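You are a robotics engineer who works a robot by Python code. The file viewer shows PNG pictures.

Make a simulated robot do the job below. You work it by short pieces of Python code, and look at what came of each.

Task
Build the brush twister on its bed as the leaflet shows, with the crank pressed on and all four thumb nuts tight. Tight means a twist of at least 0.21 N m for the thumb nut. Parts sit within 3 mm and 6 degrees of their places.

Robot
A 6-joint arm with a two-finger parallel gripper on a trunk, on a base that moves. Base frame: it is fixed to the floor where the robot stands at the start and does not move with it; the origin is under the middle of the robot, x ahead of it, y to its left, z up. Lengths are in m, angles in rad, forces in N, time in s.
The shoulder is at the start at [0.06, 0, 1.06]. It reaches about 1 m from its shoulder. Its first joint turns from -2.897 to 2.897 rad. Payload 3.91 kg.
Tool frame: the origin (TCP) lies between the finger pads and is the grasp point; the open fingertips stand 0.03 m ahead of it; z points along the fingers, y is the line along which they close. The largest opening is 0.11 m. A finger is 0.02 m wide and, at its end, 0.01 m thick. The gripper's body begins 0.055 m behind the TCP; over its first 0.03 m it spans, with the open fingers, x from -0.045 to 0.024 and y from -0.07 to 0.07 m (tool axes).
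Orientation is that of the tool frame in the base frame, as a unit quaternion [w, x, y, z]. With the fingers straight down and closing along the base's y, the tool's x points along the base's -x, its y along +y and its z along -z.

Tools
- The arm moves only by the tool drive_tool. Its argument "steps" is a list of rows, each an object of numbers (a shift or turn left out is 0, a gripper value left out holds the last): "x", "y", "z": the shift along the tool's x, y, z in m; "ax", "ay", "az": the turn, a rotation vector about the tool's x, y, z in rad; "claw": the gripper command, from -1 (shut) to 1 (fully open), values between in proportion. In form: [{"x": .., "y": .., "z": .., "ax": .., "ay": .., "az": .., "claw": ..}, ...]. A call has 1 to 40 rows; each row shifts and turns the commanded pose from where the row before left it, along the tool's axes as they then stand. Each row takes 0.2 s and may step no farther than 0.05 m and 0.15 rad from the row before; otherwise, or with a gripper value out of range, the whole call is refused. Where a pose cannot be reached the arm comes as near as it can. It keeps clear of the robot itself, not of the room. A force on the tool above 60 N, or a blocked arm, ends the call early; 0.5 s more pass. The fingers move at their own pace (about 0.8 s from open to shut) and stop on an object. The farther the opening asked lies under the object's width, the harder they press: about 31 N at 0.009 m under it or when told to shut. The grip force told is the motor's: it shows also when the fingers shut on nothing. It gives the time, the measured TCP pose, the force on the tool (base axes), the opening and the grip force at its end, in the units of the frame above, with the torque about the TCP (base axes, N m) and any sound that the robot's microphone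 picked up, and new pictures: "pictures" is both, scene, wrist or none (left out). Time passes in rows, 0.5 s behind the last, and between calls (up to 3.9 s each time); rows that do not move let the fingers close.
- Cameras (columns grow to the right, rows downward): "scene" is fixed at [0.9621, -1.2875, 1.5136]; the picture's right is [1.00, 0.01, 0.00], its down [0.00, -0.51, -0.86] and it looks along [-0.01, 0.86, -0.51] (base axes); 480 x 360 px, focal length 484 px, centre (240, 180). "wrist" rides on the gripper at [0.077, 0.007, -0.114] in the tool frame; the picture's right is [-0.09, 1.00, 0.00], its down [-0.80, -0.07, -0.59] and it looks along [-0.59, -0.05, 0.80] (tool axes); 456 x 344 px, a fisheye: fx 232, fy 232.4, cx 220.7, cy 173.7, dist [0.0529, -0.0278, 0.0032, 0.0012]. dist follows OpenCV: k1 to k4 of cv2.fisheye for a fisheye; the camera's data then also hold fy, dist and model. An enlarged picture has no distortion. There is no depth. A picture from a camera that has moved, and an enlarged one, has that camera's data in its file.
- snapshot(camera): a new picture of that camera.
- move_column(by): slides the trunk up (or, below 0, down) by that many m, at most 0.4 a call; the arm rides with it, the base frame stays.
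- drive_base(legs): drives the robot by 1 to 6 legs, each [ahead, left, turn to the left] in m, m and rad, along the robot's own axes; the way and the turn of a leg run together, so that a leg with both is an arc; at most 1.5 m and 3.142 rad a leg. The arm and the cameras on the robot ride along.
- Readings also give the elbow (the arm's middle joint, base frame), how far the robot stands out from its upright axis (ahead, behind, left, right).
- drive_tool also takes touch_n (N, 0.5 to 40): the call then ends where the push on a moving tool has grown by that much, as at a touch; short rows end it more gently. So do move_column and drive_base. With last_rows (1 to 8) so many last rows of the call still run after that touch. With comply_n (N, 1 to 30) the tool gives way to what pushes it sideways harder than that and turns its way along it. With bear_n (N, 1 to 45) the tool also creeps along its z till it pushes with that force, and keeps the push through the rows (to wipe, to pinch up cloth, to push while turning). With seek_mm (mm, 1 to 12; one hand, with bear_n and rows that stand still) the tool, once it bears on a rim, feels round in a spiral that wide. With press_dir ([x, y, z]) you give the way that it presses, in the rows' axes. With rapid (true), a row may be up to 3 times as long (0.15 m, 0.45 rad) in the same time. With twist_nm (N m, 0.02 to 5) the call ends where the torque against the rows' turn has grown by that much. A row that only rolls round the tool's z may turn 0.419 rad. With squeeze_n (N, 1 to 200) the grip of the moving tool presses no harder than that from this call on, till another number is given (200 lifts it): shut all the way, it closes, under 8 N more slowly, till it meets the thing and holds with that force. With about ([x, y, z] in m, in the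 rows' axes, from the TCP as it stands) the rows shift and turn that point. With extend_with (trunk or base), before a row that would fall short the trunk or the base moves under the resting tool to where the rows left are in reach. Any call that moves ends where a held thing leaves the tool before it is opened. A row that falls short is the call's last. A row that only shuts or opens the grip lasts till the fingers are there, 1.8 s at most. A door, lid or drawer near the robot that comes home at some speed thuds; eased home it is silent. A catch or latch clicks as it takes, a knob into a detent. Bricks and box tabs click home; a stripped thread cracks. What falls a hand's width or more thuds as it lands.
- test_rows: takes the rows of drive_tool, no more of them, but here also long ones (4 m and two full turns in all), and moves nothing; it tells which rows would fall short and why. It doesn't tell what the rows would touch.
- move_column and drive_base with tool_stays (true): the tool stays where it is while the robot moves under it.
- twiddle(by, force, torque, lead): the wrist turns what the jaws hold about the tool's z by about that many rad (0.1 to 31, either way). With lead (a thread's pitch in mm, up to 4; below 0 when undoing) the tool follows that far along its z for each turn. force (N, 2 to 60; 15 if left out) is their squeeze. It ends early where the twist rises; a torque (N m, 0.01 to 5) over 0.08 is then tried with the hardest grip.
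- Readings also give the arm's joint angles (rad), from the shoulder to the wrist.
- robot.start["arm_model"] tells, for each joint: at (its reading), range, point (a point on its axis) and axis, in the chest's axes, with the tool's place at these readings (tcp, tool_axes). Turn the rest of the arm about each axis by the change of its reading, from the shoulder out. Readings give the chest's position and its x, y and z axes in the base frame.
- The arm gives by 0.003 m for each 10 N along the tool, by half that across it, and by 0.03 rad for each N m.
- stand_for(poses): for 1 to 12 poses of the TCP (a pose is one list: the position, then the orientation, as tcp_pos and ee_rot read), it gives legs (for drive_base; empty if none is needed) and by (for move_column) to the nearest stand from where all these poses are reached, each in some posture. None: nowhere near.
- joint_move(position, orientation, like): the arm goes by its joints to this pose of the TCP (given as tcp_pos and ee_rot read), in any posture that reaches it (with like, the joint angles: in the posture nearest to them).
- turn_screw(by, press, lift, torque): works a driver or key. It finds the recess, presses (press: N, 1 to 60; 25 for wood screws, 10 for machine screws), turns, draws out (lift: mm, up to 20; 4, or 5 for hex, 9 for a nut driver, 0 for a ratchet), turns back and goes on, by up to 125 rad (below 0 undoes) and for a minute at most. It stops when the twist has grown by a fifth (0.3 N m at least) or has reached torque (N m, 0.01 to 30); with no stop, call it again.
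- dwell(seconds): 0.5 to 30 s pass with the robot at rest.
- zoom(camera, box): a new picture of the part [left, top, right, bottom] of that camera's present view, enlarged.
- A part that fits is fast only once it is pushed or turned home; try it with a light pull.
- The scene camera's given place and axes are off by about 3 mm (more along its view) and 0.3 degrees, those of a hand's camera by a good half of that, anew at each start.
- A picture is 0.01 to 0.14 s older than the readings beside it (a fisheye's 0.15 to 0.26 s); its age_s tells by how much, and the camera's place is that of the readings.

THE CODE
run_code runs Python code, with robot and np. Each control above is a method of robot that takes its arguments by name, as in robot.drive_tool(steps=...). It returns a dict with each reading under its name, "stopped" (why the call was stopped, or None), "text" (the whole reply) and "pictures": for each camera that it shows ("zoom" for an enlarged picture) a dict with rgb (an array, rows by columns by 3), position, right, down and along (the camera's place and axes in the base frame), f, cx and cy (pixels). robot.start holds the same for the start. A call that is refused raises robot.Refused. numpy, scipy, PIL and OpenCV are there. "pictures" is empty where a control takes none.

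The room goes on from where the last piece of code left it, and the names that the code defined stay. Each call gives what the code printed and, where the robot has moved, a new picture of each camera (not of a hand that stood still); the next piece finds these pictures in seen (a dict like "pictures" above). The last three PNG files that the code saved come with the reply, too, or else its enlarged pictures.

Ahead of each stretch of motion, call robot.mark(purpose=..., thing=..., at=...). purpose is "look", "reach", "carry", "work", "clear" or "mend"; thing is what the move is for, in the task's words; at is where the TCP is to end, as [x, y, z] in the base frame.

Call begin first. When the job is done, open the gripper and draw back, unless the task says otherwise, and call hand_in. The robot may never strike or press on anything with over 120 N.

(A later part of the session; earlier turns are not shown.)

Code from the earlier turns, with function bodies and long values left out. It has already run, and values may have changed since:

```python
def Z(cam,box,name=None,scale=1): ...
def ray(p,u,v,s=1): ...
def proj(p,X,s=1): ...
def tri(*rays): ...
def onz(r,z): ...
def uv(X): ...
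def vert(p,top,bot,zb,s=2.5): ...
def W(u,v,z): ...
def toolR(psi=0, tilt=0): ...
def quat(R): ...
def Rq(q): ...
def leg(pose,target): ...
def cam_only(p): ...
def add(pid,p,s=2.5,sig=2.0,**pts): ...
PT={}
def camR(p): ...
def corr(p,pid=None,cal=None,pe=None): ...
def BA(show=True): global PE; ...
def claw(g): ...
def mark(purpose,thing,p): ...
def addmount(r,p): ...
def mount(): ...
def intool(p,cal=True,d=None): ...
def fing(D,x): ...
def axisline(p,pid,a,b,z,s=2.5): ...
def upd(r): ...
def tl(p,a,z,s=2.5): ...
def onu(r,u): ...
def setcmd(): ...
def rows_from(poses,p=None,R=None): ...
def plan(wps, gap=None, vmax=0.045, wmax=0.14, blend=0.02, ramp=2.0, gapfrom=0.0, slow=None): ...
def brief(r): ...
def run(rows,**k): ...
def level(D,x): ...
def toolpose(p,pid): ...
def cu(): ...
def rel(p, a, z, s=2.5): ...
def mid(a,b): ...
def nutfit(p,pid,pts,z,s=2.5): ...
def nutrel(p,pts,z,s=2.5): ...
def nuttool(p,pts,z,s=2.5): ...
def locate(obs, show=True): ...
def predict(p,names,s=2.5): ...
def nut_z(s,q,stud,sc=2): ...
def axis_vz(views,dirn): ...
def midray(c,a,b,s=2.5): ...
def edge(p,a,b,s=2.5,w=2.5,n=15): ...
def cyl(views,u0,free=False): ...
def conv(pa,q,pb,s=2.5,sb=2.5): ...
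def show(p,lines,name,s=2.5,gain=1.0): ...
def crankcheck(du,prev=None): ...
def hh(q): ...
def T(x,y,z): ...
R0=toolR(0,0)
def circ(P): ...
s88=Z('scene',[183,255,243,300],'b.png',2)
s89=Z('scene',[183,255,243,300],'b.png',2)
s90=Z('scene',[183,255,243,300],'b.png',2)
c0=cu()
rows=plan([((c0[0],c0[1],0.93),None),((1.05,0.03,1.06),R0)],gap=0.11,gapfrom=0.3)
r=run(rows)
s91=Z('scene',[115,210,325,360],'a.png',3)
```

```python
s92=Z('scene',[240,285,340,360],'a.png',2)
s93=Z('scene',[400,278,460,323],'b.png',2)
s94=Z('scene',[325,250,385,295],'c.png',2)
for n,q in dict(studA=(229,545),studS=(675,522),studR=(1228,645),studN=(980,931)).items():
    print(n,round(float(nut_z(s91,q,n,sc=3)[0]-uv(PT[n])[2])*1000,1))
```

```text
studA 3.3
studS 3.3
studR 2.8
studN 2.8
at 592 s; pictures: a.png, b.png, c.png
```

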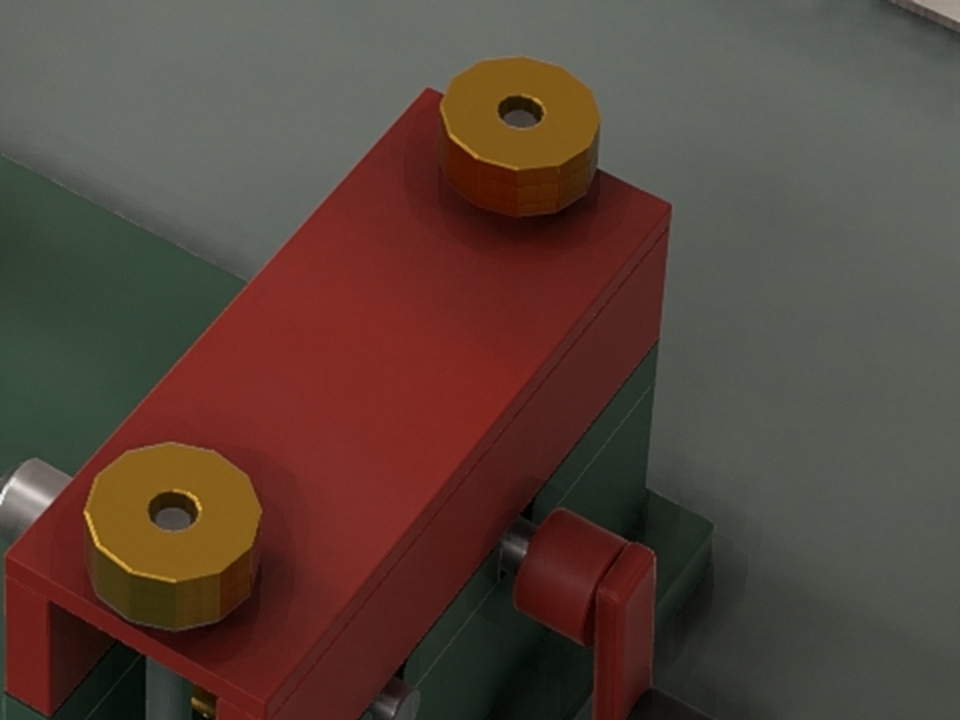

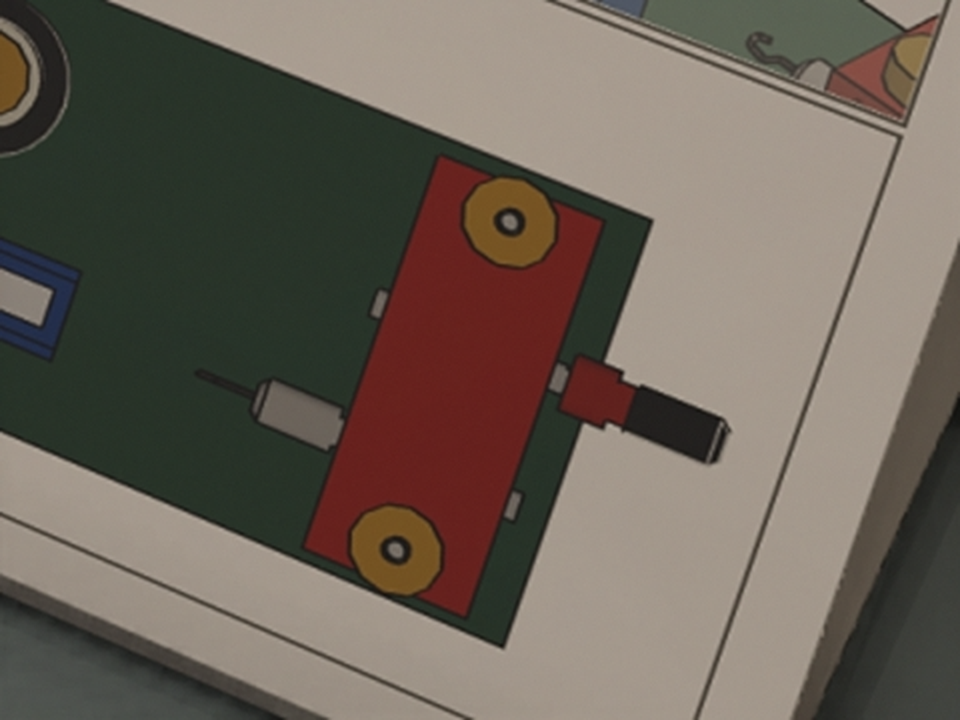

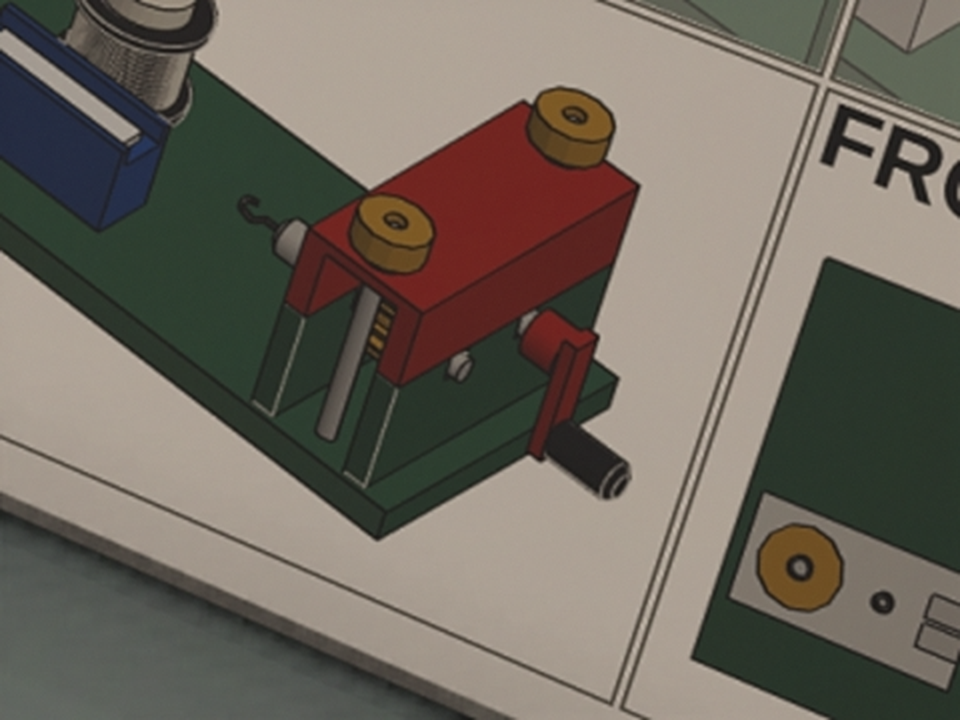

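Request:
hand_in()

```text
Handed in.
```

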